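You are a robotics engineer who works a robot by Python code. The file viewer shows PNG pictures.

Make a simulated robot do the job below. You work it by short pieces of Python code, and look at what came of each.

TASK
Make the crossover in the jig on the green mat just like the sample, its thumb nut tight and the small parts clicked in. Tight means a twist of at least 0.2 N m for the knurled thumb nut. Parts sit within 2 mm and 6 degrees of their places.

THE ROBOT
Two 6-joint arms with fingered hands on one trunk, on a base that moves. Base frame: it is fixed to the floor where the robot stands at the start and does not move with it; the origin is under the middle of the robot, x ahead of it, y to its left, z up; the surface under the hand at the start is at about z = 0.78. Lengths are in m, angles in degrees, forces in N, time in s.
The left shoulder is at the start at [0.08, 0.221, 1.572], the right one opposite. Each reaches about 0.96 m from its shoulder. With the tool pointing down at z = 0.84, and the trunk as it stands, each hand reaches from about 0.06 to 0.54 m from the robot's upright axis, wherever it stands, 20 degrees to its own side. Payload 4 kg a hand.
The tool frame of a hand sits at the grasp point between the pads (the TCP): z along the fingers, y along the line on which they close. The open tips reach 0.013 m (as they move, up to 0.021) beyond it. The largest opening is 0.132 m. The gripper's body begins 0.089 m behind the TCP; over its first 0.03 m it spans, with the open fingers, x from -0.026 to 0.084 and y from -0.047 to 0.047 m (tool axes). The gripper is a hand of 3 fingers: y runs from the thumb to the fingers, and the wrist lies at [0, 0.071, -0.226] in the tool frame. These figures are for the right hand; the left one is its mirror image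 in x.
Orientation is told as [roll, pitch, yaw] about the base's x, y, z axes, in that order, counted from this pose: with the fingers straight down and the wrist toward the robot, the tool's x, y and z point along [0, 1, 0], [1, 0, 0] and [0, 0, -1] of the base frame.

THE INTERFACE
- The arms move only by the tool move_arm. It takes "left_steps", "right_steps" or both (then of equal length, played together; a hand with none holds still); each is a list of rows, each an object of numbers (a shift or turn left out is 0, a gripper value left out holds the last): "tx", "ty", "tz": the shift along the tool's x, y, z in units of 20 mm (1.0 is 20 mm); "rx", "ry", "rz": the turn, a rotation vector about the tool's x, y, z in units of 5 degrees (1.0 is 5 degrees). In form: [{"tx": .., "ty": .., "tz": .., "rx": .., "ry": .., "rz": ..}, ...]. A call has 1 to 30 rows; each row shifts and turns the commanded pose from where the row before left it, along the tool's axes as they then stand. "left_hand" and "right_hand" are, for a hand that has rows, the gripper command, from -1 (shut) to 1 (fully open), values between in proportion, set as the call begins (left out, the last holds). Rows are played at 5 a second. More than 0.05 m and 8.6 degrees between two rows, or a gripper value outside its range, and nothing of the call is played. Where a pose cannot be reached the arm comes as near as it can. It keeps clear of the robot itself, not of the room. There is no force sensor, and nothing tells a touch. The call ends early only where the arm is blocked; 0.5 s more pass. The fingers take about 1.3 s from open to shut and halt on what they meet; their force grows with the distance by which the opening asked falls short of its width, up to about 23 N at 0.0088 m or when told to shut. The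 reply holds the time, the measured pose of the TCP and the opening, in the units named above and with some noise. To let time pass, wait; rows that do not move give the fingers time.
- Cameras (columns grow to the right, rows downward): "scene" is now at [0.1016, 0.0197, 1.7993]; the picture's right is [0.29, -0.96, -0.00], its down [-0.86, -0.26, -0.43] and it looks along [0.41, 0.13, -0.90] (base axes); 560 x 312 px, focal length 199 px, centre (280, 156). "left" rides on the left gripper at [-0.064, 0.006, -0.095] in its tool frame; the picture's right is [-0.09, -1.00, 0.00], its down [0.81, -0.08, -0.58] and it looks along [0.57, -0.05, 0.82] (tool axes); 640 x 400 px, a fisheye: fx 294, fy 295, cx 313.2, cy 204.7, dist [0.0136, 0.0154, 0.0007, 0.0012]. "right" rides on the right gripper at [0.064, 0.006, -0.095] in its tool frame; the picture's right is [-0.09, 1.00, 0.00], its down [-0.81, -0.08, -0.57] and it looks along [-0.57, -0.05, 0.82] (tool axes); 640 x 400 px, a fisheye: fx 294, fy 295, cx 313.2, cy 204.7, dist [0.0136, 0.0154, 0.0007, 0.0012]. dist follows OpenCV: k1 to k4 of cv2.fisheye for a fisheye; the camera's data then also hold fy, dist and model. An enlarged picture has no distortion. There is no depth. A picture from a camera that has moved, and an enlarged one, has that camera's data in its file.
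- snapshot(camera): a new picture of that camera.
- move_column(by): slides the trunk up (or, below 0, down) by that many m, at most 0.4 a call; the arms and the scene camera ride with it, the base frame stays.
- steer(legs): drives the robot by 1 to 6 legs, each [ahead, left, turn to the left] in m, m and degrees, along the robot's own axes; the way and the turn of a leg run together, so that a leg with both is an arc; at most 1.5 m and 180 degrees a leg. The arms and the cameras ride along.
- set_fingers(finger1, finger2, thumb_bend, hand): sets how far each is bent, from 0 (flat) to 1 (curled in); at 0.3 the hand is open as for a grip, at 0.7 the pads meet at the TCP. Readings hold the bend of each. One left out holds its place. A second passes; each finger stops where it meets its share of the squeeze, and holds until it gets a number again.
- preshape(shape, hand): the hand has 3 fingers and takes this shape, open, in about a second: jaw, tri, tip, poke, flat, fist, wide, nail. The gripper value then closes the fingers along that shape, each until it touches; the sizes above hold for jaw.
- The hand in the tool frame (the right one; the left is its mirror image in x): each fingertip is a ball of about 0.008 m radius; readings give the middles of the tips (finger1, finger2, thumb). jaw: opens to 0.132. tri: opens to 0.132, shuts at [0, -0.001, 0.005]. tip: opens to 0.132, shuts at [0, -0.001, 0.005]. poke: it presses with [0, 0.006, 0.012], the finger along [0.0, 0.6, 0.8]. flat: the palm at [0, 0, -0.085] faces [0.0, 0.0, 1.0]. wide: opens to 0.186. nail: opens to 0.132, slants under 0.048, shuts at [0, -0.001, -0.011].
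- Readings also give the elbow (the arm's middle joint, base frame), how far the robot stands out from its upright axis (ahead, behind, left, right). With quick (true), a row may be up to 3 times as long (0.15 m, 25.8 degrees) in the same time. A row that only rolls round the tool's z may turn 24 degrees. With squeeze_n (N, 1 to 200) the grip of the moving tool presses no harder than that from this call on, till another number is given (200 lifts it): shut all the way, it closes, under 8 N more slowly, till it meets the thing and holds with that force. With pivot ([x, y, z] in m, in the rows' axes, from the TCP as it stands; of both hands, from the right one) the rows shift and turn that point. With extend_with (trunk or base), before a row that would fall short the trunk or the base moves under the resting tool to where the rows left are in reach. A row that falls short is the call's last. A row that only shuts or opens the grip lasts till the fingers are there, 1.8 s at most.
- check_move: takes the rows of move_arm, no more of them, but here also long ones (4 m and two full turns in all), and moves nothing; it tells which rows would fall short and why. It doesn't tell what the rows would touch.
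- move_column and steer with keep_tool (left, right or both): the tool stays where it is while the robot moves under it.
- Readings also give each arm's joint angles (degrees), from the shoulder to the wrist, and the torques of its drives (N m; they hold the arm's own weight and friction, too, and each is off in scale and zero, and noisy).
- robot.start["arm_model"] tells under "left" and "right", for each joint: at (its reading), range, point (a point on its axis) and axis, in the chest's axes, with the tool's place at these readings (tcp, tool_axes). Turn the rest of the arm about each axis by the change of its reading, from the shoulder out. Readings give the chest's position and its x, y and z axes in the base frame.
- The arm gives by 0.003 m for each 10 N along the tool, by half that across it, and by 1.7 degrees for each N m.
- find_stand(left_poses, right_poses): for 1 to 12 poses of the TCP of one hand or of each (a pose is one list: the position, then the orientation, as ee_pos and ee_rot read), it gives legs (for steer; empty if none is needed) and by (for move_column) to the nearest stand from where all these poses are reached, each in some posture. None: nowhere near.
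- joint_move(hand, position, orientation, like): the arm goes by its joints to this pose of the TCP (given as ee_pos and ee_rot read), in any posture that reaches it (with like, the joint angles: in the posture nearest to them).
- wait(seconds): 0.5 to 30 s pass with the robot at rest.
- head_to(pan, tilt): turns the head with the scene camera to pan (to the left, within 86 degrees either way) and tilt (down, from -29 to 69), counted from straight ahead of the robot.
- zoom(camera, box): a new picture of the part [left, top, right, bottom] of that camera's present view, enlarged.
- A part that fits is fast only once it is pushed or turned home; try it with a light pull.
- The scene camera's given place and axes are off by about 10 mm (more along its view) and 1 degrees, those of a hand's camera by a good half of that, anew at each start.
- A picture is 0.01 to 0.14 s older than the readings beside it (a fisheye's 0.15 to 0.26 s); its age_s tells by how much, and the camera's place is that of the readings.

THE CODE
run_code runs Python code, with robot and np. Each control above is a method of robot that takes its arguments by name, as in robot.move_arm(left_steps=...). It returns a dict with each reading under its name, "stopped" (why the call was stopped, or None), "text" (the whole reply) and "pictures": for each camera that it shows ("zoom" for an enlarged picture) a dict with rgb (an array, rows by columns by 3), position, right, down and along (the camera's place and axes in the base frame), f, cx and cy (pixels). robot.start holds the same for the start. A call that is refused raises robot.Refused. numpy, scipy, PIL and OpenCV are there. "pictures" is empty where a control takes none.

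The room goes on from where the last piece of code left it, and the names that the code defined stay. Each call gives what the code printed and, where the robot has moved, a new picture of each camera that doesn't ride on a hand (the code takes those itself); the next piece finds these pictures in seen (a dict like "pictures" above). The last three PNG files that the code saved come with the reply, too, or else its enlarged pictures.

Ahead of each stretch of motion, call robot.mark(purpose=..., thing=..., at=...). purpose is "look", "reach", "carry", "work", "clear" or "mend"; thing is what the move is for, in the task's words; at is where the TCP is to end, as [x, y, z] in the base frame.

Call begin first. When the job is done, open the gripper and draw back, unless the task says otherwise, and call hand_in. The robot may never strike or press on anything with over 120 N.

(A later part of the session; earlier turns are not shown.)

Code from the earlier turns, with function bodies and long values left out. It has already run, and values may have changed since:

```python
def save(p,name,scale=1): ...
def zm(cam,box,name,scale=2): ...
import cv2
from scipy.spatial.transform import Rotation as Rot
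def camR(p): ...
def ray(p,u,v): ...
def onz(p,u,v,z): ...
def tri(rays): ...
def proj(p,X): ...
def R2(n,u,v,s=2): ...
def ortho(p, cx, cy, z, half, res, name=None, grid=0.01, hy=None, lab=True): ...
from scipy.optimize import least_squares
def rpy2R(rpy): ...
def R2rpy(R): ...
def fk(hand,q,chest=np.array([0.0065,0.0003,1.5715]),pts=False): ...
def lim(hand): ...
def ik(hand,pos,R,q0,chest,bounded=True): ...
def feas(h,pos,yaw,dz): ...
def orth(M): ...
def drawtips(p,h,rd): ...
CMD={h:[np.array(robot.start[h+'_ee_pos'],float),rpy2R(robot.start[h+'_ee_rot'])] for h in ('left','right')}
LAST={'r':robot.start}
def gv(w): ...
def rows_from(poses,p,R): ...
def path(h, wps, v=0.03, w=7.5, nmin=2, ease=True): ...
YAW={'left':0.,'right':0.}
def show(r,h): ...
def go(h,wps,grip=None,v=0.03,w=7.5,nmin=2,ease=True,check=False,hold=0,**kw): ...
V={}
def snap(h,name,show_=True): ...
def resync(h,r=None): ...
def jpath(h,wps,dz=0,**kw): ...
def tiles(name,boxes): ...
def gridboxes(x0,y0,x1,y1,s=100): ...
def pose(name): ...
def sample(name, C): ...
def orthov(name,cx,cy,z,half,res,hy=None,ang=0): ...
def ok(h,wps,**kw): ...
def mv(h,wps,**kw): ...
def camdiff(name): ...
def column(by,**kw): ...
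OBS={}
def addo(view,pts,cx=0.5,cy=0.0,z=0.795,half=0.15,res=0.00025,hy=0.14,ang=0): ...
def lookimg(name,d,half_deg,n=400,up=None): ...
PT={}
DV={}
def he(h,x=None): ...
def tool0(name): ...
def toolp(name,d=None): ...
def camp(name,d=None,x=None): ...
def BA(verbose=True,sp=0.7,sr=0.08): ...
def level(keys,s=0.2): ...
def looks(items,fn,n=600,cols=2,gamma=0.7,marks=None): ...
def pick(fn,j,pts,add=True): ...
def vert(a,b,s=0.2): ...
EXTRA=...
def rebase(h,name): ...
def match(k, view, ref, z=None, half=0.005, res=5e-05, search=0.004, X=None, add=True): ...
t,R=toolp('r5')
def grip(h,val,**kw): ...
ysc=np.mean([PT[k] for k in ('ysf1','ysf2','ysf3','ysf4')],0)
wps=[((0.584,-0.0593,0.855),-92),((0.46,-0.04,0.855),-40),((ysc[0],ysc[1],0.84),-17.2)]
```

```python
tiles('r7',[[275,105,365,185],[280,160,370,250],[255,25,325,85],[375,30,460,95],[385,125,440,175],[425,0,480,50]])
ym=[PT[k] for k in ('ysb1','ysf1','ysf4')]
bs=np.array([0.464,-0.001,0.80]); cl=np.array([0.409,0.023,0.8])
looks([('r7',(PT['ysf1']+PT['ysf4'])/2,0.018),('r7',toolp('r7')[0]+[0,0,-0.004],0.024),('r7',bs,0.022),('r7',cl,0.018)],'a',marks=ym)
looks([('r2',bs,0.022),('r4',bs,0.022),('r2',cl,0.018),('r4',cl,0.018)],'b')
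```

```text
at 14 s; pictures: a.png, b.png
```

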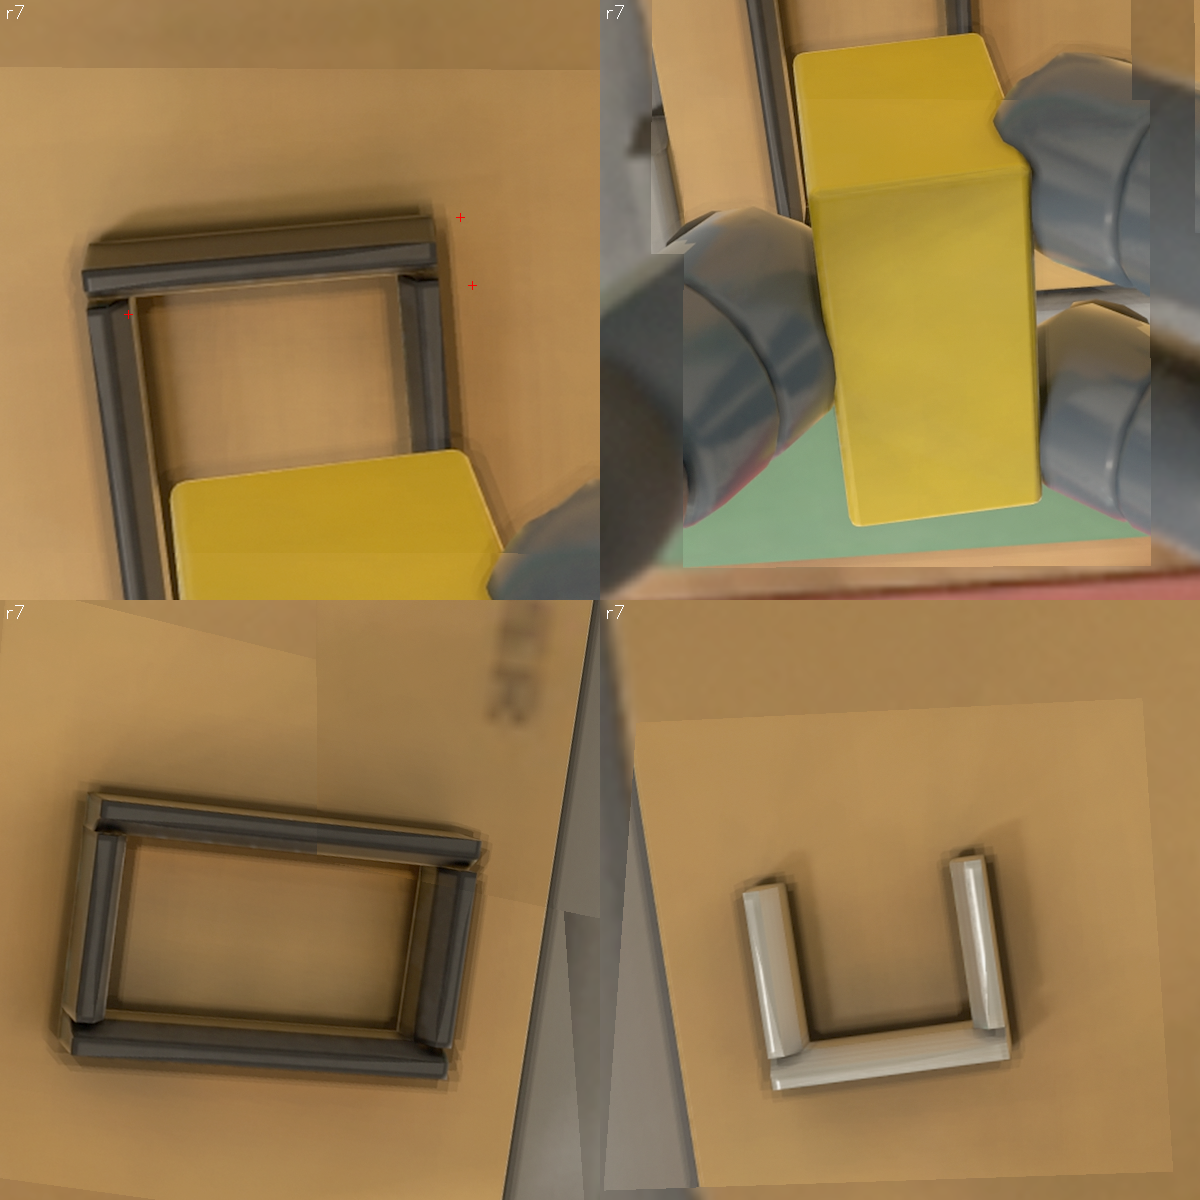

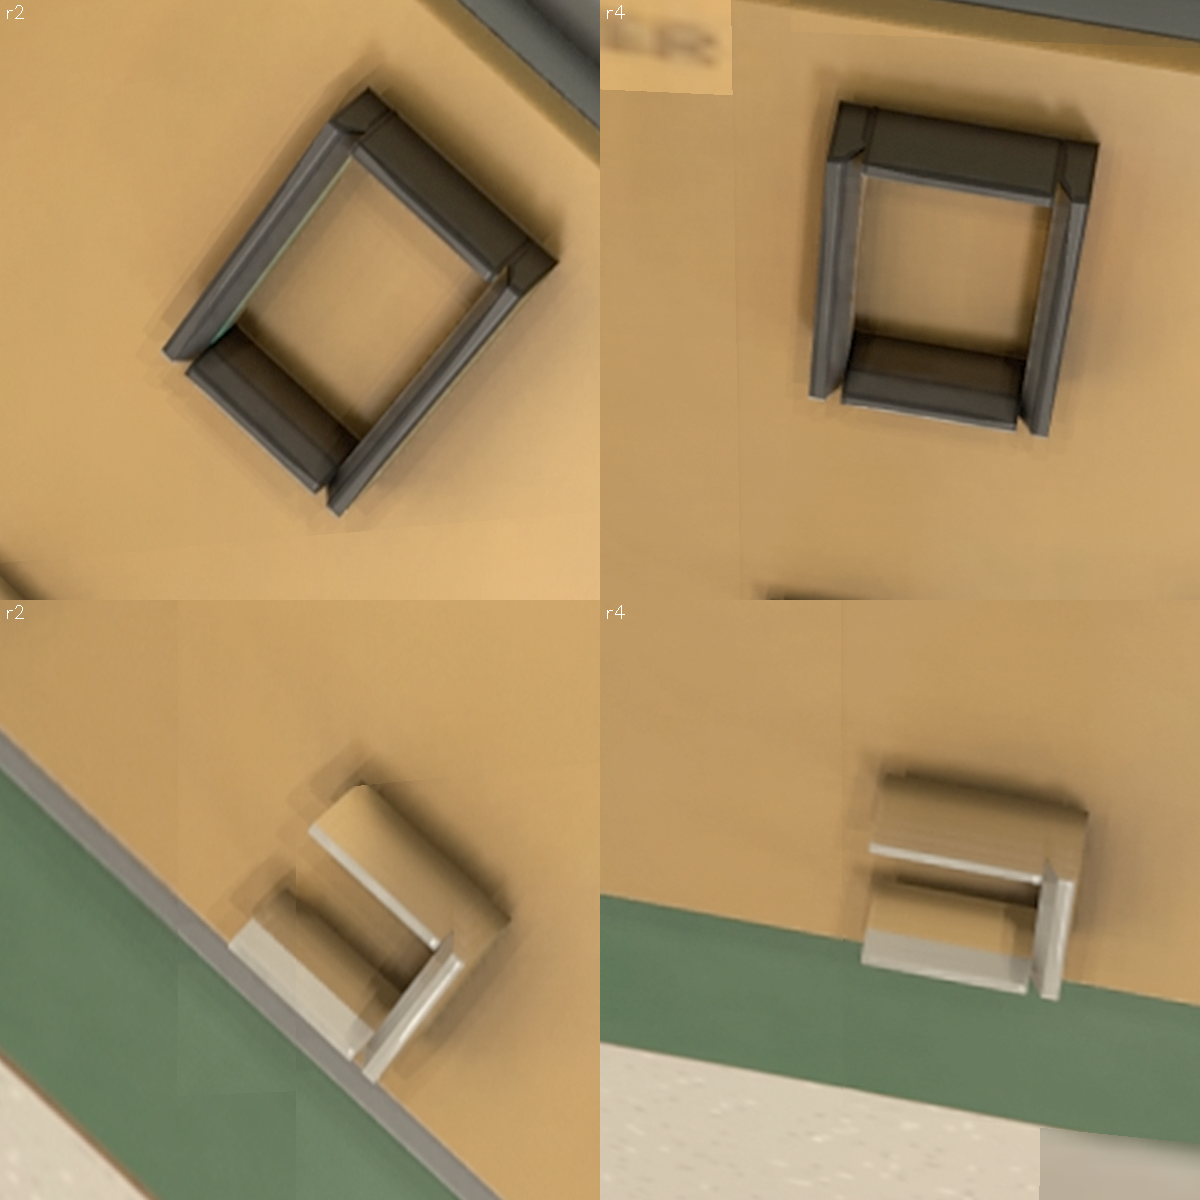

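```python
pick('a',0,dict(ysb1=(432,217),ysf1=(424,279),ysf4=(88,307)))
ysT=pick('a',0,dict(T1=(435,243),T4=(82,271)),add=False)
pick('a',2,dict(bs1=(481,842),bs4=(101,800),bs3=(72,1054),bs2=(446,1077)))
pick('b',0,dict(bs1=(332,122),bs2=(524,291),bs4=(163,351),bs3=(339,516)))
pick('b',1,dict(bs1=(828,158),bs2=(1089,203),bs4=(809,396),bs3=(1048,436)))
pick('a',3,dict(cR2=(1010,1057),cR3=(772,1090),cR1=(984,856),cR4=(743,892)))
pick('b',2,dict(cR2=(465,962),cR3=(376,1081),cR4=(229,945),cR1=(314,823)))
pick('b',3,dict(cR2=(1075,882),cR3=(1059,1000),cR4=(862,963),cR1=(870,843)))
held=pick('a',1,dict(yb1=(793,55),yb2=(979,32),y1=(809,196),y2=(1030,168),y3=(1042,502),y4=(851,527)),add=False)
heldc={k:pose('r7')[1].T@v[1] for k,v in held.items()}
ysTc={k:pose('r7')[1].T@v[1] for k,v in ysT.items()}
EXTRA+=[level(['bs1','bs2','bs3','bs4','ysf1','ysf2','ysf3','ysf4'],0.15),level(['cR1','cR2','cR3','cR4'])]
BA()
def fitbox(h,dirs,model,x0):
    tc,Rc=he(h)
    def f(x):
        R=Rot.from_rotvec(np.radians(x[3:])).as_matrix(); out=[]
        for k,d in dirs.items():
            c=Rc.T@(R@model[k]*1e-3+x[:3]*1e-3-tc); out.append((c-d*np.linalg.norm(c))*1000)
        return np.concatenate(out)
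    s=least_squares(f,x0); print('fit',np.round(s.x,2),'rms',np.sqrt((s.fun**2).mean()).round(3)); return s.x
L=(np.linalg.norm(PT['y1']-PT['y4'])+np.linalg.norm(PT['y2']-PT['y3']))*500; W=(np.linalg.norm(PT['y1']-PT['y2'])+np.linalg.norm(PT['y4']-PT['y3']))*500; Hh=(PT['y1'][2]-PT['yb1'][2])*1000
print(L,W,Hh)
# origin: middle of the bottom face, tool axes (z down)
my={'y1':np.array([L/2,-W/2,-Hh]),'y2':np.array([L/2,W/2,-Hh]),'y3':np.array([-L/2,W/2,-Hh]),'y4':np.array([-L/2,-W/2,-Hh]),'yb1':np.array([L/2,-W/2,0]),'yb2':np.array([L/2,W/2,0])}
xy_=fitbox('right',heldc,my,np.array([0,0,21,0,0,0.]))
```

```text
r2 d [ 1.79 -0.63  0.65 -0.01 -0.01 -0.02] {'scrA': 0.04, 'scrB': 0.13, 'scrC': 0.1, 'big': 0.06, 'peg': 0.11, 'stud': 0.02, 'y1': 0.07, 'y2': 0.06, 'y3': 0.11, 'y4': 0.02, 'sbc': 0.11, 'ysb1': 0.07, 'ysb2': 0.12, 'ysf1': 0.11, 'ysf2': 0.15, 'ysf4': 0.14, 'ysf3': 0.03, 'yb1': 0.15, 'yb2': 0.15, 'bs1': 0.17, 'bs2': 0.28, 'bs4': 0.05, 'bs3': 0.1, 'cR2': 0.04, 'cR3': 0.12, 'cR4': 0.01, 'cR1': 0.18}
r3 d [-0.41  0.74 -0.29  0.04  0.03 -0.01] {'scrA': 0.09, 'scrB': 0.14, 'scrC': 0.08, 'big': 0.08, 'peg': 0.1, 'y1': 0.18, 'y2': 0.13, 'y3': 0.22, 'y4': 0.3, 'nut': 0.03, 'sbc': 0.25, 'red': 0.06}
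r4 d [ 1.03 -0.4   0.28 -0.01 -0.05 -0.05] {'scrA': 0.05, 'scrB': 0.03, 'scrC': 0.05, 'big': 0.07, 'peg': 0.08, 'stud': 0.02, 'y1': 0.03, 'y2': 0.05, 'y3': 0.07, 'y4': 0.07, 'nut': 0.04, 'sbc': 0.11, 'ysb1': 0.04, 'ysb2': 0.11, 'ysf1': 0.19, 'ysf2': 0.12, 'ysf4': 0.19, 'ysf3': 0.03, 'yb1': 0.11, 'yb2': 0.09, 'red': 0.1, 'bs1': 0.14, 'bs2': 0.14, 'bs4': 0.16, 'bs3': 0.05, 'cR2': 0.01, 'cR3': 0.02, 'cR4': 0.01, 'cR1': 0.04}
r5 d [ 0.64 -0.53  0.72 -0.01  0.02  0.03] {'yb1': 0.04, 'yb2': 0.04, 'y1': 0.03, 'y2': 0.06, 'y3': 0.05, 'y4': 0.13, 'scrB': 0.01, 'red': 0.04, 'nut': 0.02}
r7 d [0.79 0.04 0.87 0.   0.01 0.05] {'ysb1': 0.0, 'ysf1': 0.08, 'ysf4': 0.07, 'bs1': 0.04, 'bs4': 0.04, 'bs3': 0.04, 'bs2': 0.06, 'cR2': 0.0, 'cR3': 0.01, 'cR1': 0.04, 'cR4': 0.0}
tip right [ 0.36  0.29 -0.  ]
tip right [-0.18  0.14 -0.23]
tip right [-0.17 -0.08 -0.18]
tip right [ 0.3  -0.06  0.18]
tip right [-0.05 -0.11 -0.01]
tip right [ 0.68 -0.61  0.23]
scrA [0.5223 0.0766 0.7866] [1.  1.  1.2]
scrB [ 0.4691 -0.0964  0.7866] [1.  0.5 1.1]
scrC [ 0.3561 -0.0617  0.7866] [1.6 0.7 1.2]
big [0.5705 0.0231 0.8035] [1.  1.1 1.7]
peg [ 0.4474 -0.0472  0.8074] [1.6 0.6 1.5]
stud [0.4634 0.046  0.8297] [4.6 3.1 3.5]
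y1 [ 0.5994 -0.0518  0.8054] [0.6 0.5 1.1]
y2 [ 0.5988 -0.0676  0.8054] [0.6 0.5 1.1]
y3 [ 0.5678 -0.0663  0.8054] [0.7 0.4 1.1]
y4 [ 0.5683 -0.0505  0.8053] [0.7 0.5 1.1]
sbc [0.5718 0.1036 0.7903] [1.6 3.3 3.4]
ysb1 [ 0.4144 -0.0174  0.7945] [0.7 0.6 0.9]
ysb2 [ 0.4034 -0.053   0.7945] [0.9 0.6 0.9]
ysf1 [ 0.4128 -0.0194  0.7994] [0.7 0.6 0.8]
ysf2 [ 0.4029 -0.0502  0.7994] [0.8 0.6 0.8]
ysf4 [ 0.3931 -0.0133  0.7994] [0.8 0.6 0.8]
ysf3 [ 0.3837 -0.0444  0.7994] [0.9 0.7 0.8]
yb1 [ 0.5995 -0.0519  0.7816] [0.6 0.5 1.3]
yb2 [ 0.5988 -0.0675  0.7816] [0.6 0.5 1.3]
bs1 [0.48   0.0002 0.7995] [0.7 0.6 0.8]
bs2 [ 0.4746 -0.0173  0.7994] [0.6 0.5 0.8]
bs4 [0.4517 0.009  0.7994] [0.7 0.6 0.8]
bs3 [ 0.4464 -0.0087  0.7994] [0.7 0.6 0.8]
cR2 [0.4114 0.0114 0.7994] [0.8 0.6 0.9]
cR3 [0.3973 0.0157 0.7993] [0.8 0.7 0.9]
cR4 [0.401  0.0275 0.7994] [0.9 0.7 0.9]
cR1 [0.4152 0.0232 0.7994] [0.8 0.7 0.9]
nut [0.6477 0.1102 0.7948] [0.9 1.7 1.6]
red [ 0.6691 -0.0072  0.7973] [0.7 0.9 1.7]
HE right [ 3.58 -1.84 -0.8  -0.19 -0.69 -0.23] [0.54 0.57 0.73 0.13 0.15 0.17]
HE left [-0.  0.  0.  0.  0. -0.] [5.  5.  5.  0.6 0.6 0.6]
31.117687729571117 15.792325472956025 23.836495525621615
fit [-0.76  0.23 20.07  5.48 -0.33  0.05] rms 0.044
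at 14 s; pictures: none, as the robot has not moved
```

```python
JA=np.arctan2(*(PT['scrA']-PT['scrB'])[1::-1]); JA2=np.arctan2(*(PT['scrB']-PT['scrC'])[1::-1]); print(np.degrees([JA,JA2]))
JY=-17.1; ju=np.array([np.cos(np.radians(JY)),np.sin(np.radians(JY)),0]); jv=np.array([-ju[1],ju[0],0])
def onzv(name,d,z):
    o,R=pose(name); d=R@d; return o+d*(z-o[2])/d[2]
T1=onzv('r7',ysTc['T1'],0.7994);T4=onzv('r7',ysTc['T4'],0.7994)
for k,P in dict(T1=T1,T4=T4,**{k:PT[k] for k in ('ysb1','ysb2','ysf1','ysf2','ysf3','ysf4','bs1','bs2','bs3','bs4','cR1','cR2','cR3','cR4','peg','scrA','scrB','scrC')}).items(): print(k,round(P@ju*1000,2),round(P@jv*1000,2))
yu=((T1+T4)/2)@ju; yv=((PT['ysb1']+PT['ysb2'])/2)@jv
ZB=0.7945
YS=yu*ju+yv*jv+[0,0,ZB]; print(YS)
def toolfor(seat,yaw,x):
    Rp=rpy2R([0,0,yaw]); R=Rp@Rot.from_rotvec(np.radians(x[3:])).as_matrix().T
    return seat-R@(x[:3]*1e-3),R2rpy(R)
t,e=toolfor(YS,JY,xy_); print(t,e)
rebase('right','r7')
r=mv('right',[(t+[0,0,0.008],e)],v=0.01,w=3)
p=snap('right','r8',False); camdiff('r8'); V['r8']['cal']=camp('r8')
tiles('r8',[[275,120,365,200],[280,170,370,250],[245,25,325,100],[385,35,490,110]])
def rect(c,yaw,a,b,z=None):
    u=np.array([np.cos(np.radians(yaw)),np.sin(np.radians(yaw)),0]);v=np.array([-u[1],u[0],0]); c=np.array(c,float)
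    if z is not None: c[2]=z
    return np.array([c+i*a/2*u+j*b/2*v for i,j in ((1,1),(1,-1),(-1,-1),(-1,1),(1,1))])
looks([('r8',(T1+T4)/2,0.018),('r8',toolp('r8')[0]+[0,0,-0.004],0.024),('r8',bs,0.022),('r8',cl,0.018)],'a',marks=[T1,T4]+[PT[k] for k in ('bs1','bs2','bs3','bs4','cR1','cR2','cR3','cR4')])
```

```text
[ 72.921  -17.0344]
T1 401.13 105.17
T4 379.59 105.32
ysb1 401.18 105.19
ysb2 401.13 68.0
ysf1 400.3 102.84
ysf2 399.87 70.5
ysf3 379.84 70.42
ysf4 379.66 102.9
bs1 458.68 141.37
bs2 458.7 123.02
bs3 429.24 122.92
bs4 429.11 141.46
cR1 390.08 144.24
cR2 389.89 131.92
cR3 375.12 131.85
cR4 375.22 144.18
peg 441.54 86.45
scrA 476.64 226.79
scrB 476.71 45.84
scrC 358.47 45.71
[ 0.3986 -0.032   0.7945]
[ 0.3967 -0.0308  0.8145] [  0.3292  -5.4784 -17.064 ]
rebase by mm [ 0.8 -1.5  0.6] rpy [  0.05   0.12 -17.3 ]
right t 14.7 stop None pos [0.3956, -0.0315, 0.8223] rot [0.4, -5.8, -16.8] open 0.014 err mm [-1.1 -0.7 -0.2] chest 1.5226
   q [-26.0, 4.6, 0.0, 75.3, 23.5, -104.8, 43.6] tau [0.7, 8.63, -0.77, 8.63, 0.47, -0.39, -0.18] tips [[0.012, 0.0145, 0.0045], [-0.0118, 0.0147, 0.0052], [0.0002, -0.0123, 0.0033]]
cam in read [ 0.0652  0.0043 -0.095 ] in cmd [ 0.064   0.0026 -0.0951]
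at 15 s; pictures: scene, a.png
```

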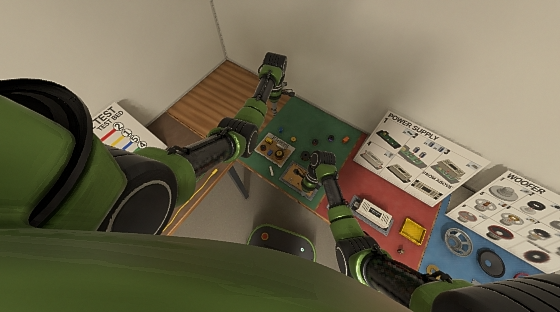

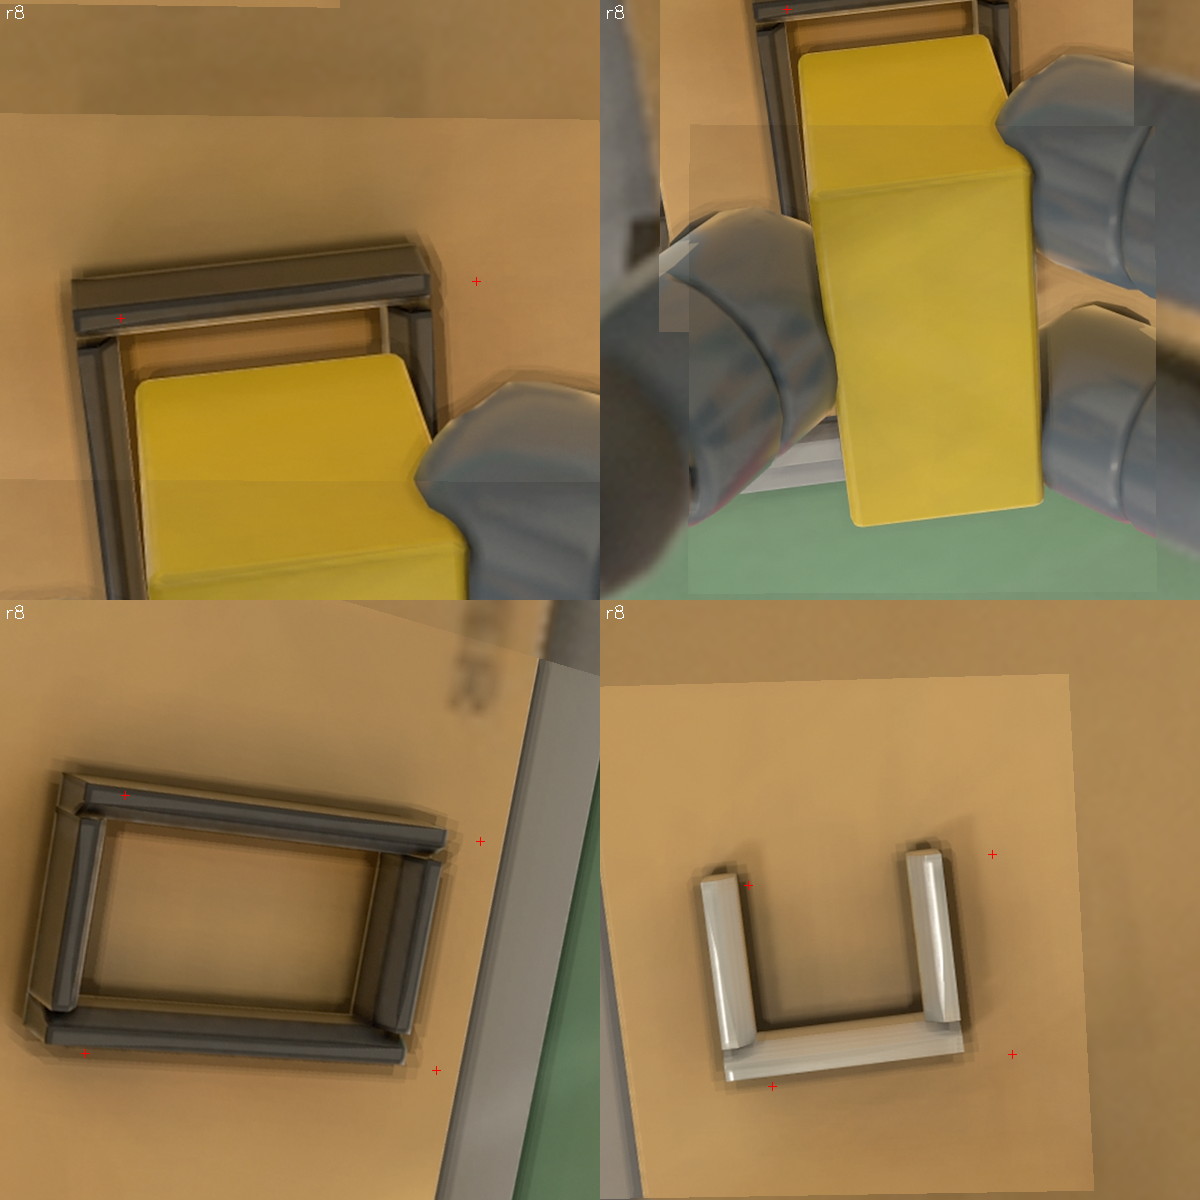

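```python
OBS['r7'].update(ysTc)
pick('a',0,dict(T1=(429,274),T4=(74,312),ysb1=(415,243),ysf1=(423,311),ysf4=(78,350)))
pick('a',2,dict(bs1=(446,829),bs4=(88,783),bs3=(47,1042),bs2=(404,1064)))
pick('a',3,dict(cR2=(963,1052),cR3=(727,1081),cR1=(941,855),cR4=(701,882)))
held=pick('a',1,dict(yb1=(798,56),yb2=(987,34),y1=(810,197),y2=(1031,169),y3=(1044,504),y4=(853,528)),add=False)
heldc={k:pose('r8')[1].T@v[1] for k,v in held.items()}
EXTRA+=[level(['T1','T4','ysf1'],0.15)]
BA(False,sp=1.0)
xy_=fitbox('right',heldc,my,xy_)
t,R=toolp('r8'); print(DV['r8'],(t-CMD['right'][0])*1000,R2rpy(R))
yu=((PT['T1']+PT['T4'])/2)@ju; yv=((PT['ysb1']+PT['ysb2'])/2)@jv; ZB=PT['ysb1'][2]; YS=yu*ju+yv*jv+[0,0,ZB]
def offs(name,x,seat):
    t,R=toolp(name); b=t+R@(x[:3]*1e-3); e=R2rpy(R@Rot.from_rotvec(np.radians(x[3:])).as_matrix())
    d=(b-seat)*1000; print('offset u,v,z mm',np.round([d@ju,d@jv,d[2]],2),'rpy',np.round(e,2)); return d/1000,e
d,e=offs('r8',xy_,YS); print(YS)
```

```text
HE right [ 3.59 -1.96 -0.86 -0.16 -0.65 -0.27] [0.58 0.61 0.75 0.13 0.16 0.18]
HE left [-0. -0. -0. -0. -0. -0.] [5.  5.  5.  0.6 0.6 0.6]
fit [-0.78  0.29 19.91  4.53 -0.49 -0.09] rms 0.047
[ 1.5229 -1.0356  0.499  -0.0022  0.0102 -0.0033] [-0.8723 -0.1003  0.1388] [  0.4348  -5.8186 -16.8655]
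offset u,v,z mm [ 0.37 -0.04  9.24] rpy [ -0.06  -1.28 -16.76]
[ 0.3975 -0.032   0.7936]
at 15 s; pictures: none, as the robot has not moved
```

```python
robot.mark(purpose='work',thing='yellow capacitor',at=[0.396,-0.031,0.811])
def rel(h,d,**kw):
    return mv(h,[(CMD[h][0]+np.array(d,float),[*R2rpy(CMD[h][1])[:2],YAW[h]])],**kw)
r=rel('right',-0.0003*ju+[0,0,-0.0135],v=0.003)
def view(h,name,boxes,show_=False):
    p=snap(h,name,show_); t,R=tool0(name)
    DV[name]=np.r_[((CMD[h][0]+np.array(p['rd'][h+'_ee_pos'])+t)/3-t)*1000,0,0,0]
    p['cal']=camp(name); tiles(name,boxes); return p
view('right','r9',[[275,120,365,200],[280,170,370,250],[245,25,325,110],[385,35,490,120]])
looks([('r9',(T1+T4)/2,0.018),('r9',toolp('r9')[0]+[0,0,-0.004],0.024),('r9',bs,0.022),('r9',cl,0.018)],'a',marks=[PT[k] for k in ('T1','T4','bs1','bs2','bs3','bs4','cR1','cR2','cR3','cR4')])
```

```text
right t 16.1 stop None pos [0.397, -0.0298, 0.8132] rot [0.7, -5.8, -16.8] open 0.0143 err mm [0.6 0.9 4.2] chest 1.5235
   q [-26.0, 5.3, 0.0, 72.6, 23.4, -103.0, 42.8] tau [-0.08, 7.82, -0.54, 6.57, 0.56, 0.41, -0.46] tips [[0.0119, 0.015, 0.004], [-0.012, 0.0149, 0.0032], [0.0002, -0.0123, 0.0033]]
at 16 s; pictures: scene, a.png
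```

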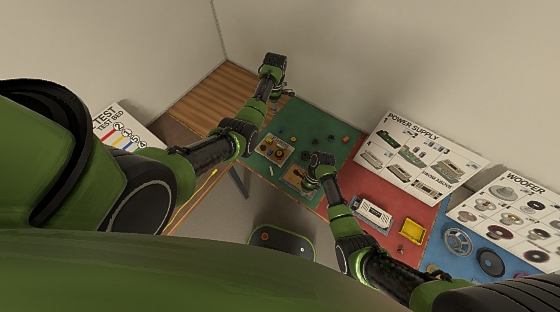

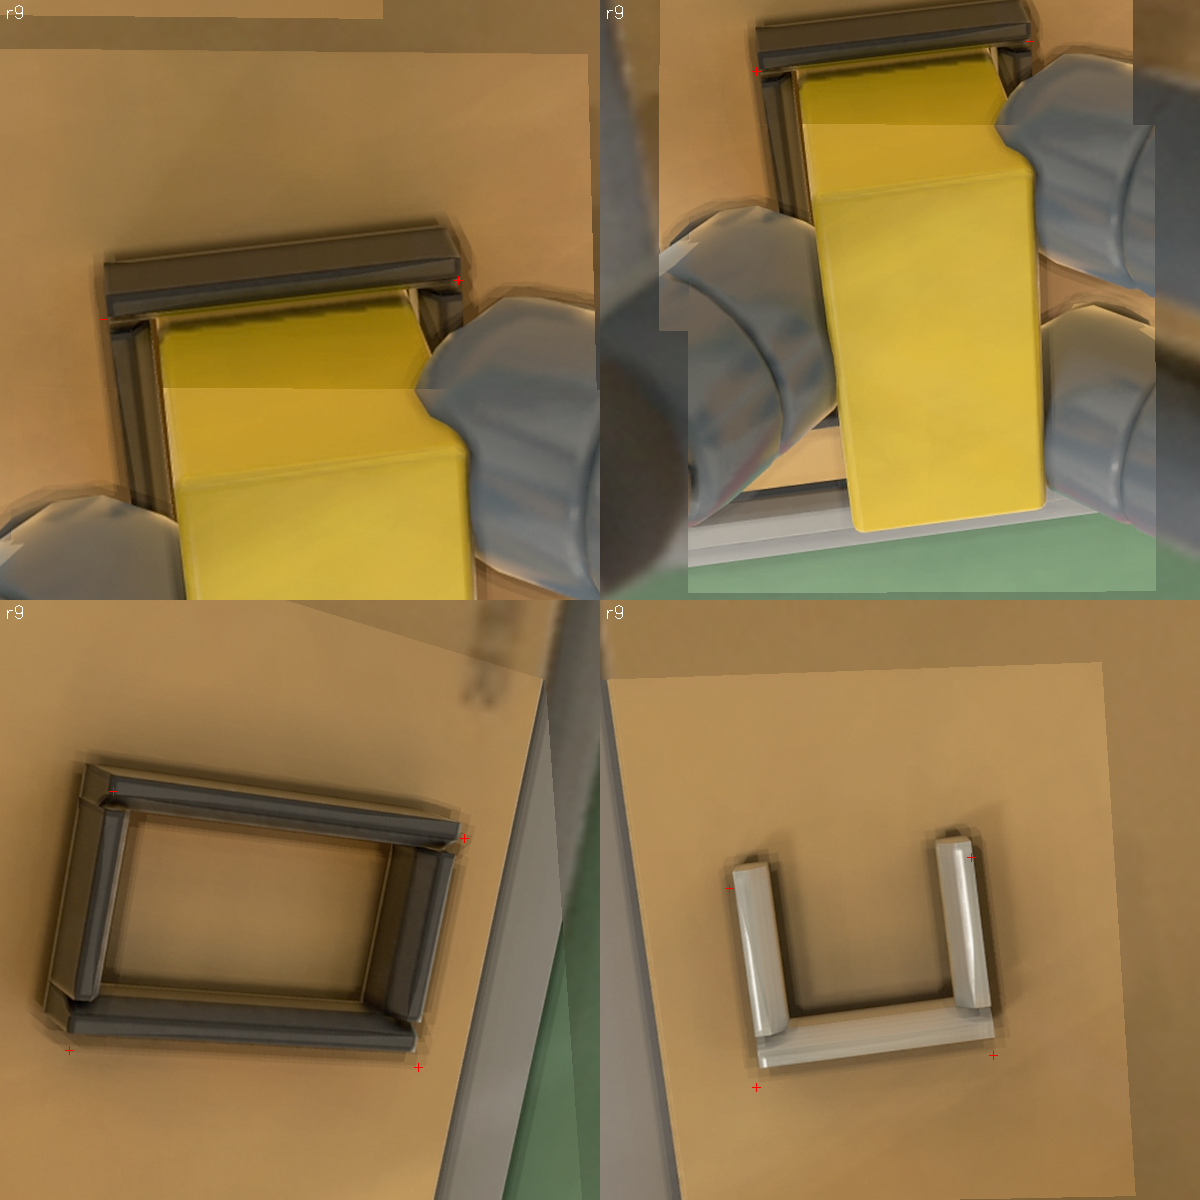

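```python
pick('a',0,dict(T1=(459,257),T4=(106,296),ysb1=(446,226)))
pick('a',2,dict(bs1=(459,823),bs4=(113,777),bs3=(71,1032),bs2=(414,1052)))
pick('a',3,dict(cR2=(994,1037),cR3=(761,1067),cR1=(971,842),cR4=(733,871)))
held=pick('a',1,dict(y1=(813,198),y2=(1034,171),y3=(1047,508),y4=(855,533)),add=False)
heldc={k:pose('r9')[1].T@v[1] for k,v in held.items()}
def pnp(name,sp=1.0,sr=0.1):
    ks=[k for k in OBS[name] if k in PT]; P=np.array([PT[k] for k in ks]); D=np.array([OBS[name][k] for k in ks])
    def f(d):
        o,R=camp(name,d); C=(P-o)@R; n=np.linalg.norm(C,axis=1,keepdims=True)
        return np.r_[((C/n-D)/0.001).ravel(),d[:3]/sp/2,d[3:]/sr]
    s=least_squares(f,DV.get(name,np.zeros(6)),loss='soft_l1',f_scale=2); DV[name]=s.x; V[name]['cal']=camp(name)
    h=V[name]['hand']; t,R=toolp(name)
    print(name,'pnp',np.round(s.x,2),'rms',np.sqrt((s.fun[:-6]**2).mean()).round(2),'tcp',t,'vs cmd mm',np.round((t-V[name]['cmd'][0])*1000,2))
pnp('r9')
ZB=PT['ysb1'][2]
for k in heldc:
    P=onzv('r9',heldc[k],ZB+Hh/1000)-YS; print(k,round(P@ju*1000,2),round(P@jv*1000,2))
t,R=toolp('r9'); b=t+R@(xy_[:3]*1e-3)-YS; print(b@ju,b@jv,b[2])
```

```text
r9 pnp [ 0.17 -1.19  1.13  0.   -0.   -0.04] rms 0.44 tcp [ 0.3958 -0.0308  0.8127] vs cmd mm [-0.65 -0.09  3.7 ]
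y1 -7.94 15.78
y2 7.61 15.8
y3 7.83 -15.47
y4 -7.91 -15.43
0.00026743334140034384 9.146307533048721e-05 -0.0007017607427892703
at 16 s; pictures: none, as the robot has not moved
```

```python
r=rel('right',[0,0,0.0068],v=0.003)
view('right','r10',[[275,120,365,200],[280,170,370,250],[245,25,325,110],[385,35,490,120]])
looks([('r10',(T1+T4)/2,0.018),('r10',toolp('r10')[0]+[0,0,-0.004],0.024),('r10',bs,0.022),('r10',cl,0.018)],'a',marks=[PT[k] for k in ('T1','T4','bs1','bs2','bs3','bs4','cR1','cR2','cR3','cR4')])
```

```text
right t 17.4 stop None pos [0.3958, -0.0305, 0.8156] rot [0.6, -5.8, -16.8] open 0.0142 err mm [-0.6  0.2 -0.2] chest 1.5221
   q [-26.0, 5.0, 0.0, 73.6, 23.5, -103.6, 43.2] tau [0.15, 9.16, -0.3, 9.53, 0.82, -0.3, -0.35] tips [[0.0119, 0.015, 0.004], [-0.012, 0.0149, 0.0032], [0.0002, -0.0123, 0.0033]]
at 17 s; pictures: scene, a.png
```

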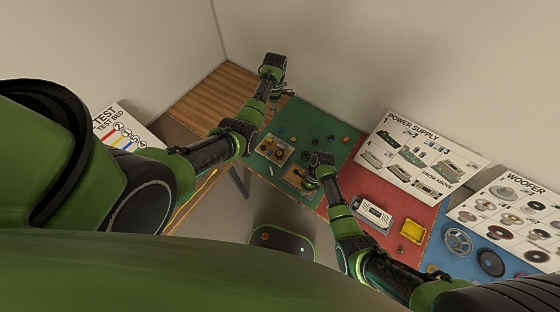

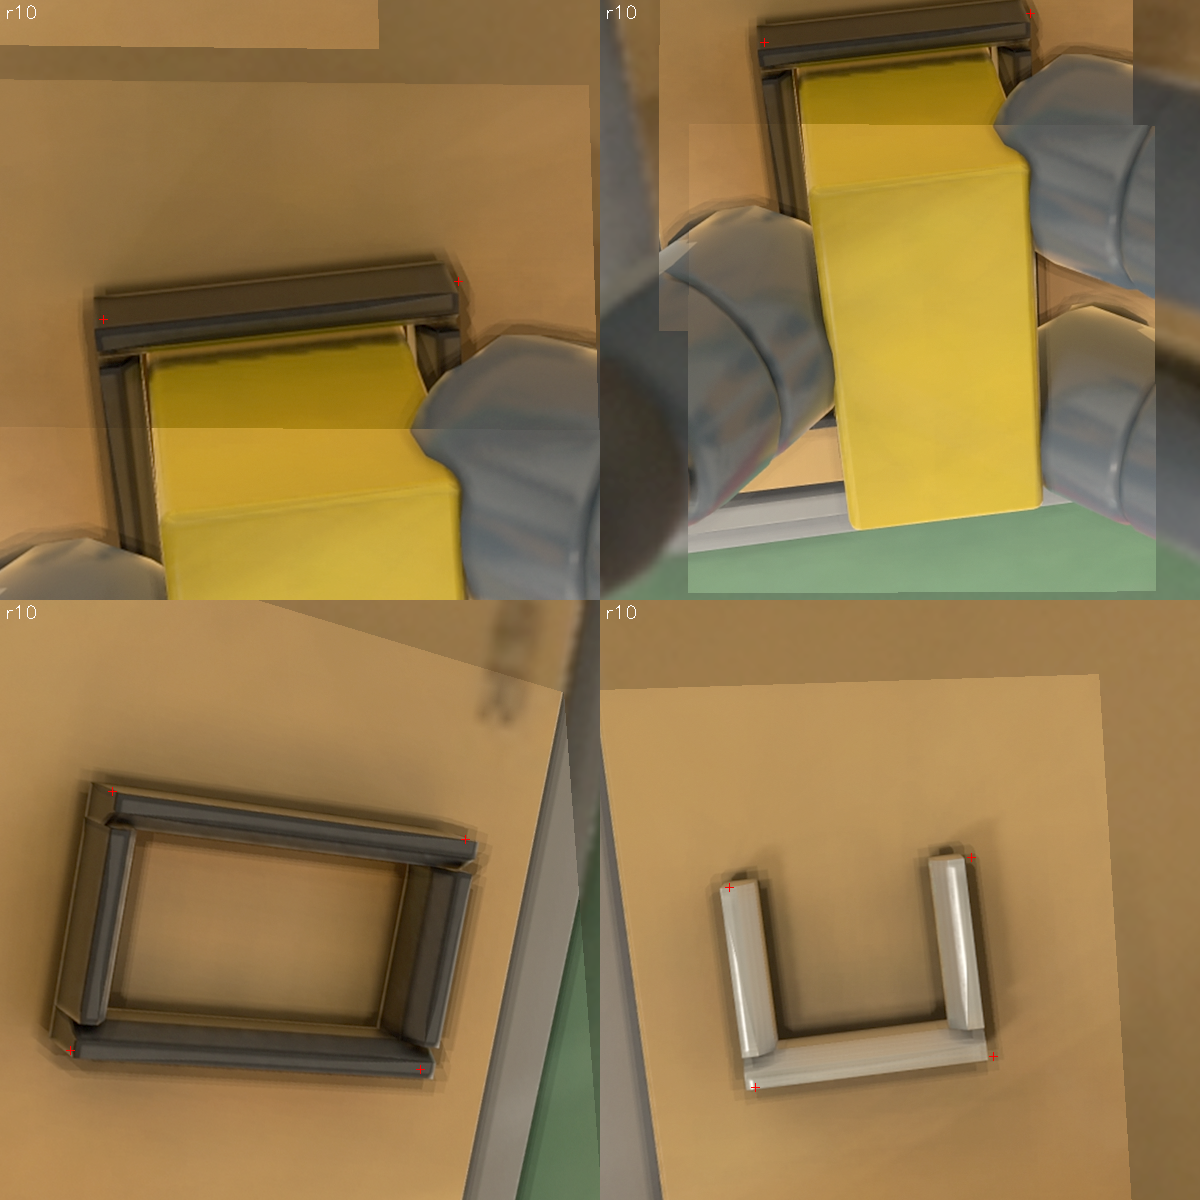

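```python
r=rel('right',[0,0,-0.0034],v=0.003)
robot.mark(purpose='clear',thing='yellow capacitor',at=[0.40,-0.02,0.86])
r=grip('right',gv(0.030))
view('right','r11',[[275,120,365,200],[280,170,370,250],[245,25,325,110],[385,35,490,120]],True)
looks([('r11',(T1+T4)/2,0.018),('r11',toolp('r11')[0]+[0,0,-0.004],0.024),('r11',bs,0.022),('r11',cl,0.018)],'a',marks=[PT[k] for k in ('T1','T4','bs1','bs2','bs3','bs4','cR1','cR2','cR3','cR4')])
```

```text
right t 18.3 stop None pos [0.395, -0.0307, 0.8131] rot [0.7, -5.8, -16.8] open 0.0142 err mm [-1.4 -0.   0.7] chest 1.5222
   q [-26.0, 5.1, 0.0, 73.1, 23.5, -103.2, 42.9] tau [-0.26, 9.34, -0.5, 8.67, 0.7, -0.31, -0.27] tips [[0.0119, 0.015, 0.004], [-0.012, 0.0149, 0.0032], [0.0002, -0.0123, 0.0033]]
right t 19.5 stop None pos [0.3963, -0.0303, 0.8115] rot [0.7, -5.9, -16.8] open 0.0318 err mm [-0.1  0.4 -0.9] chest 1.5221
   q [-26.0, 5.1, 0.0, 72.8, 23.4, -102.9, 42.8] tau [-0.23, 8.24, -0.59, 8.88, 0.39, -0.48, -0.05] tips [[0.0127, 0.0232, 0.0047], [-0.0122, 0.0239, 0.0049], [0.0004, -0.0248, 0.0045]]
at 20 s; pictures: scene, r11.png, a.png
```

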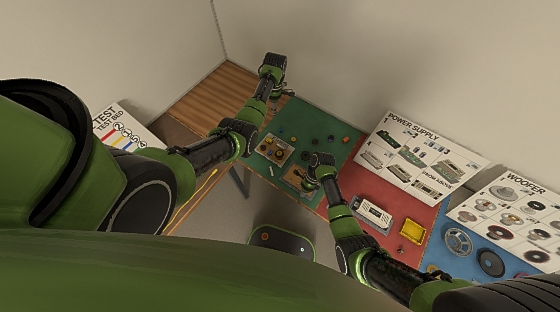

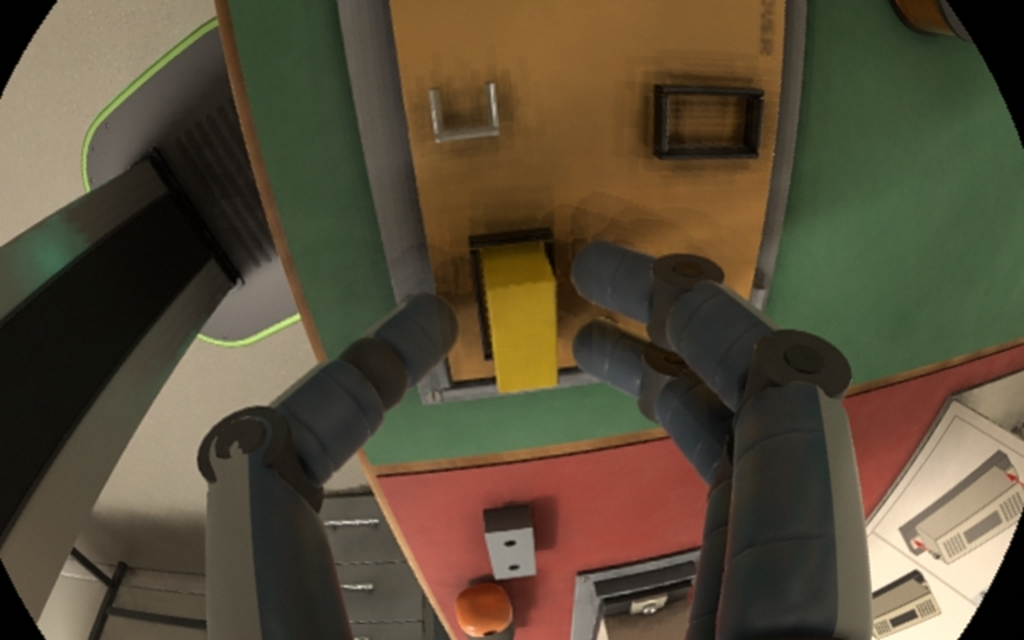

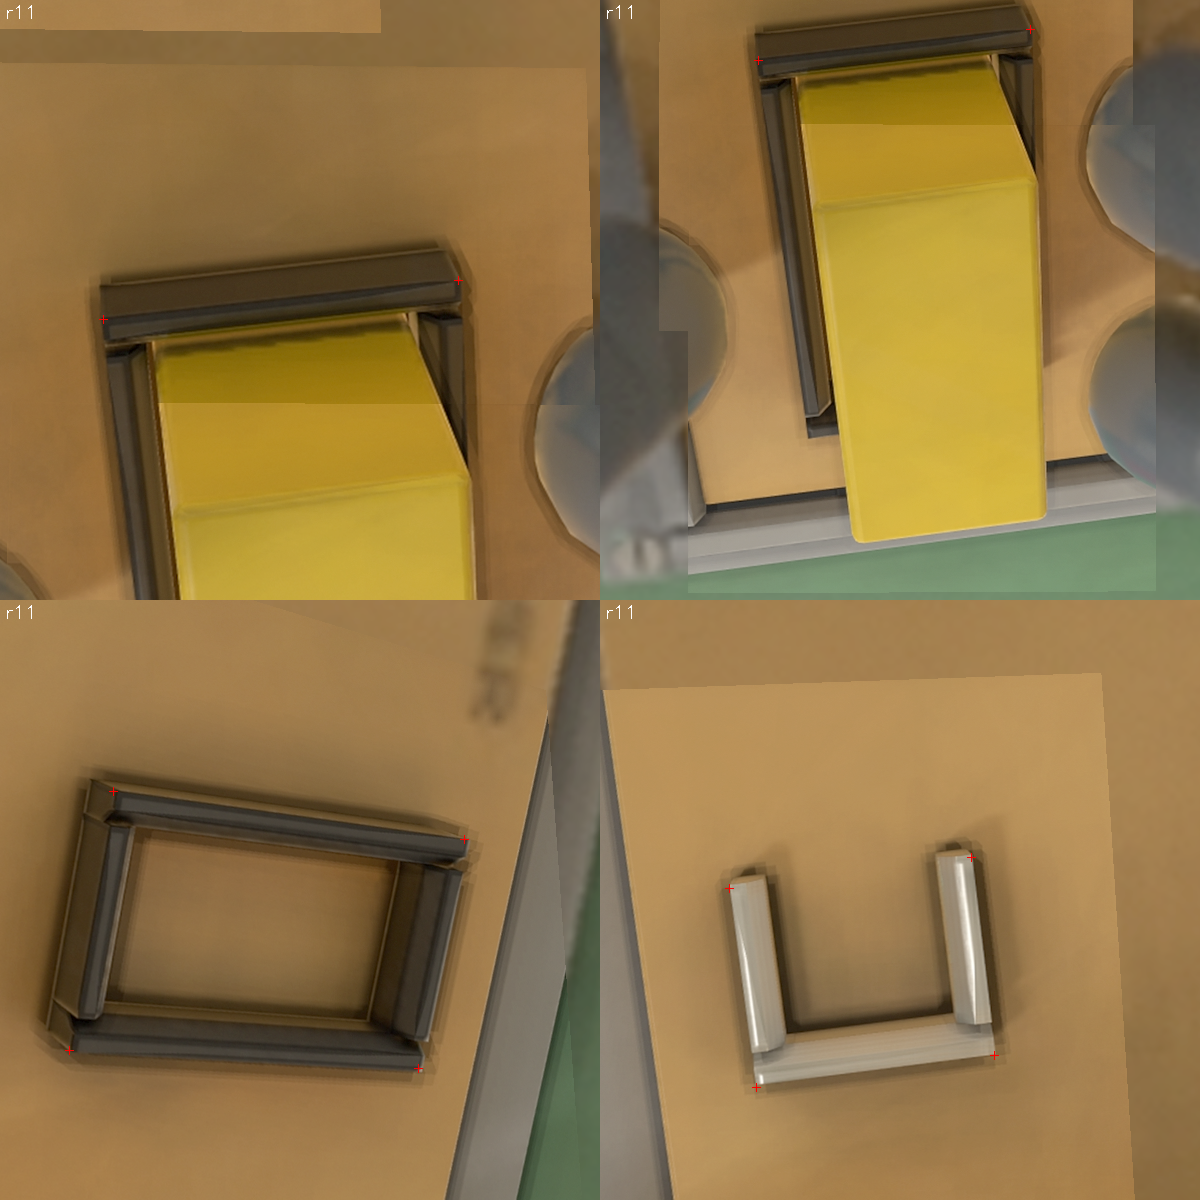

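```python
pick('a',0,dict(T1=(461,280),T4=(103,319),ysb1=(446,248)))
pick('a',2,dict(bs1=(466,839),bs4=(116,792),bs3=(75,1050),bs2=(423,1070)))
pick('a',3,dict(cR2=(994,1055),cR3=(758,1084),cR1=(970,857),cR4=(730,885)))
pnp('r11')
held=pick('a',1,dict(y1=(814,207),y2=(1037,178),y3=(1048,517),y4=(854,543)),add=False)
for k,(o,d) in held.items():
    P=o+d*(ZB+Hh/1000-o[2])/d[2]-YS; print(k,round(P@ju*1000,2),round(P@jv*1000,2))
OBS.pop('r9',None); OBS.pop('r11',None)
rebase('right','r11')
c=CMD['right'][0]
wps=[((c[0],c[1],0.862),(0.6,-5.8,-18)),((0.41,0.06,0.865),(0,-4,-35)),((0.433,0.1665,0.84),-59)]
jpath('right',wps)
robot.mark(purpose='reach',thing='white resistor',at=[0.433,0.1665,0.798])
r=mv('right',wps)
view('right','r12',[],True);
```

```text
r11 pnp [ 0.88 -0.06 -0.28  0.02  0.03  0.05] rms 0.59 tcp [ 0.3958 -0.0307  0.8116] vs cmd mm [-0.57  0.01 -0.72]
y1 -7.89 15.75
y2 7.69 15.92
y3 7.78 -15.39
y4 -8.02 -15.46
rebase by mm [-0.6  0.  -0.7] rpy [  0.61  -5.68 -16.87]
[ 0.396 -0.031  0.825] [  1.  -6. -17.] [ -26.    5.   76.   24. -106.   44.] 0.0 margin 9
[ 0.397 -0.025  0.851] [  1.  -6. -19.] [ -26.    4.   81.   25. -109.   48.] 0.0 margin 6
[ 0.4   -0.002  0.862] [  0.  -5. -23.] [ -28.    6.   81.   28. -108.   55.] 0.0 margin 7
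[0.404 0.024 0.864] [  0.  -5. -28.] [ -31.    8.   78.   31. -104.   62.] 0.0 margin 11
[0.409 0.051 0.863] [  0.  -4. -34.] [ -33.   11.   75.   33. -100.   68.] 0.0 margin 15
[0.414 0.077 0.859] [  0.  -3. -39.] [-34.  13.  71.  35. -95.  73.] 0.0 margin 20
[0.419 0.103 0.855] [  0.  -2. -45.] [-36.  16.  66.  37. -89.  78.] 0.0 margin 26
[0.425 0.128 0.849] [  0.  -1. -50.] [-38.  19.  60.  39. -83.  82.] 0.0 margin 32
[0.43  0.154 0.843] [  0.  -0. -56.] [-39.  22.  54.  41. -76.  85.] 0.0 margin 39
[0.433 0.166 0.84 ] [  0.   0. -59.] [-40.  24.  51.  42. -73.  87.] 0.0 margin 42
right t 22.0 stop None pos [0.4335, 0.1673, 0.8396] rot [-0.3, -0.3, -59.1] open 0.0299 err mm [ 0.5  0.8 -0.4] chest 1.5236
   q [-40.3, 24.1, 0.0, 50.2, 41.4, -72.2, 86.9] tau [0.25, 14.1, -0.66, 9.31, 0.67, -0.1, -0.12] tips [[0.0127, 0.0232, 0.0047], [-0.0122, 0.0239, 0.0049], [0.0004, -0.0248, 0.0045]]
at 22 s; pictures: scene, r12.png
```

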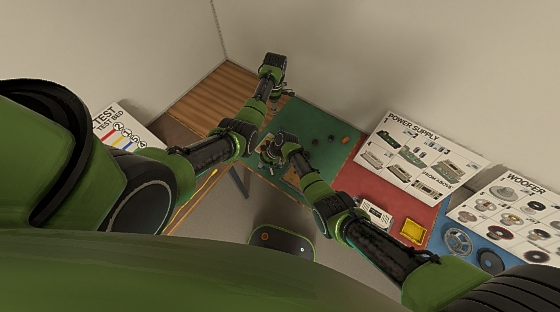

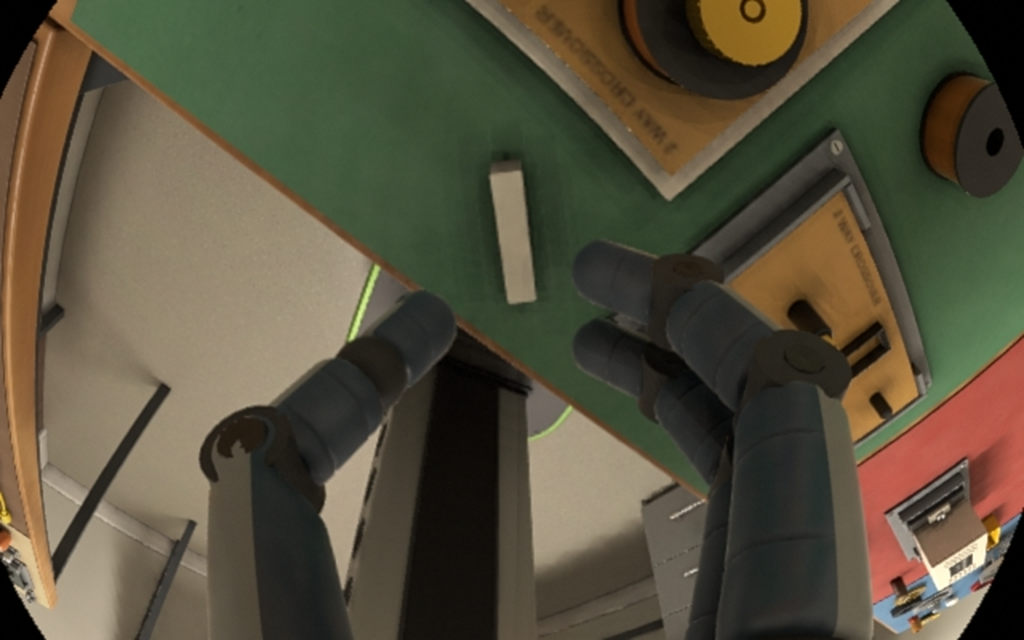

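```python
tiles('r12',[[275,90,370,200],[490,60,560,130],[570,40,640,130],[425,0,515,65],[550,205,610,265]])
looks([('r12',(0.433,0.1665,0.792),0.032),('r12',PT['scrA'],0.012),('r12',PT['big'],0.03),('r12',(0.528,0.151,0.832),0.02)],'a',marks=[PT[k] for k in ('scrA','big')])
looks([('r3',(0.528,0.151,0.83),0.02),('r4',(0.528,0.151,0.83),0.02),('r5',(0.433,0.1665,0.792),0.04),('r12',PT['scrB'],0.015)],'b',marks=[PT['scrB']])
```

```text
at 22 s; pictures: a.png, b.png
```

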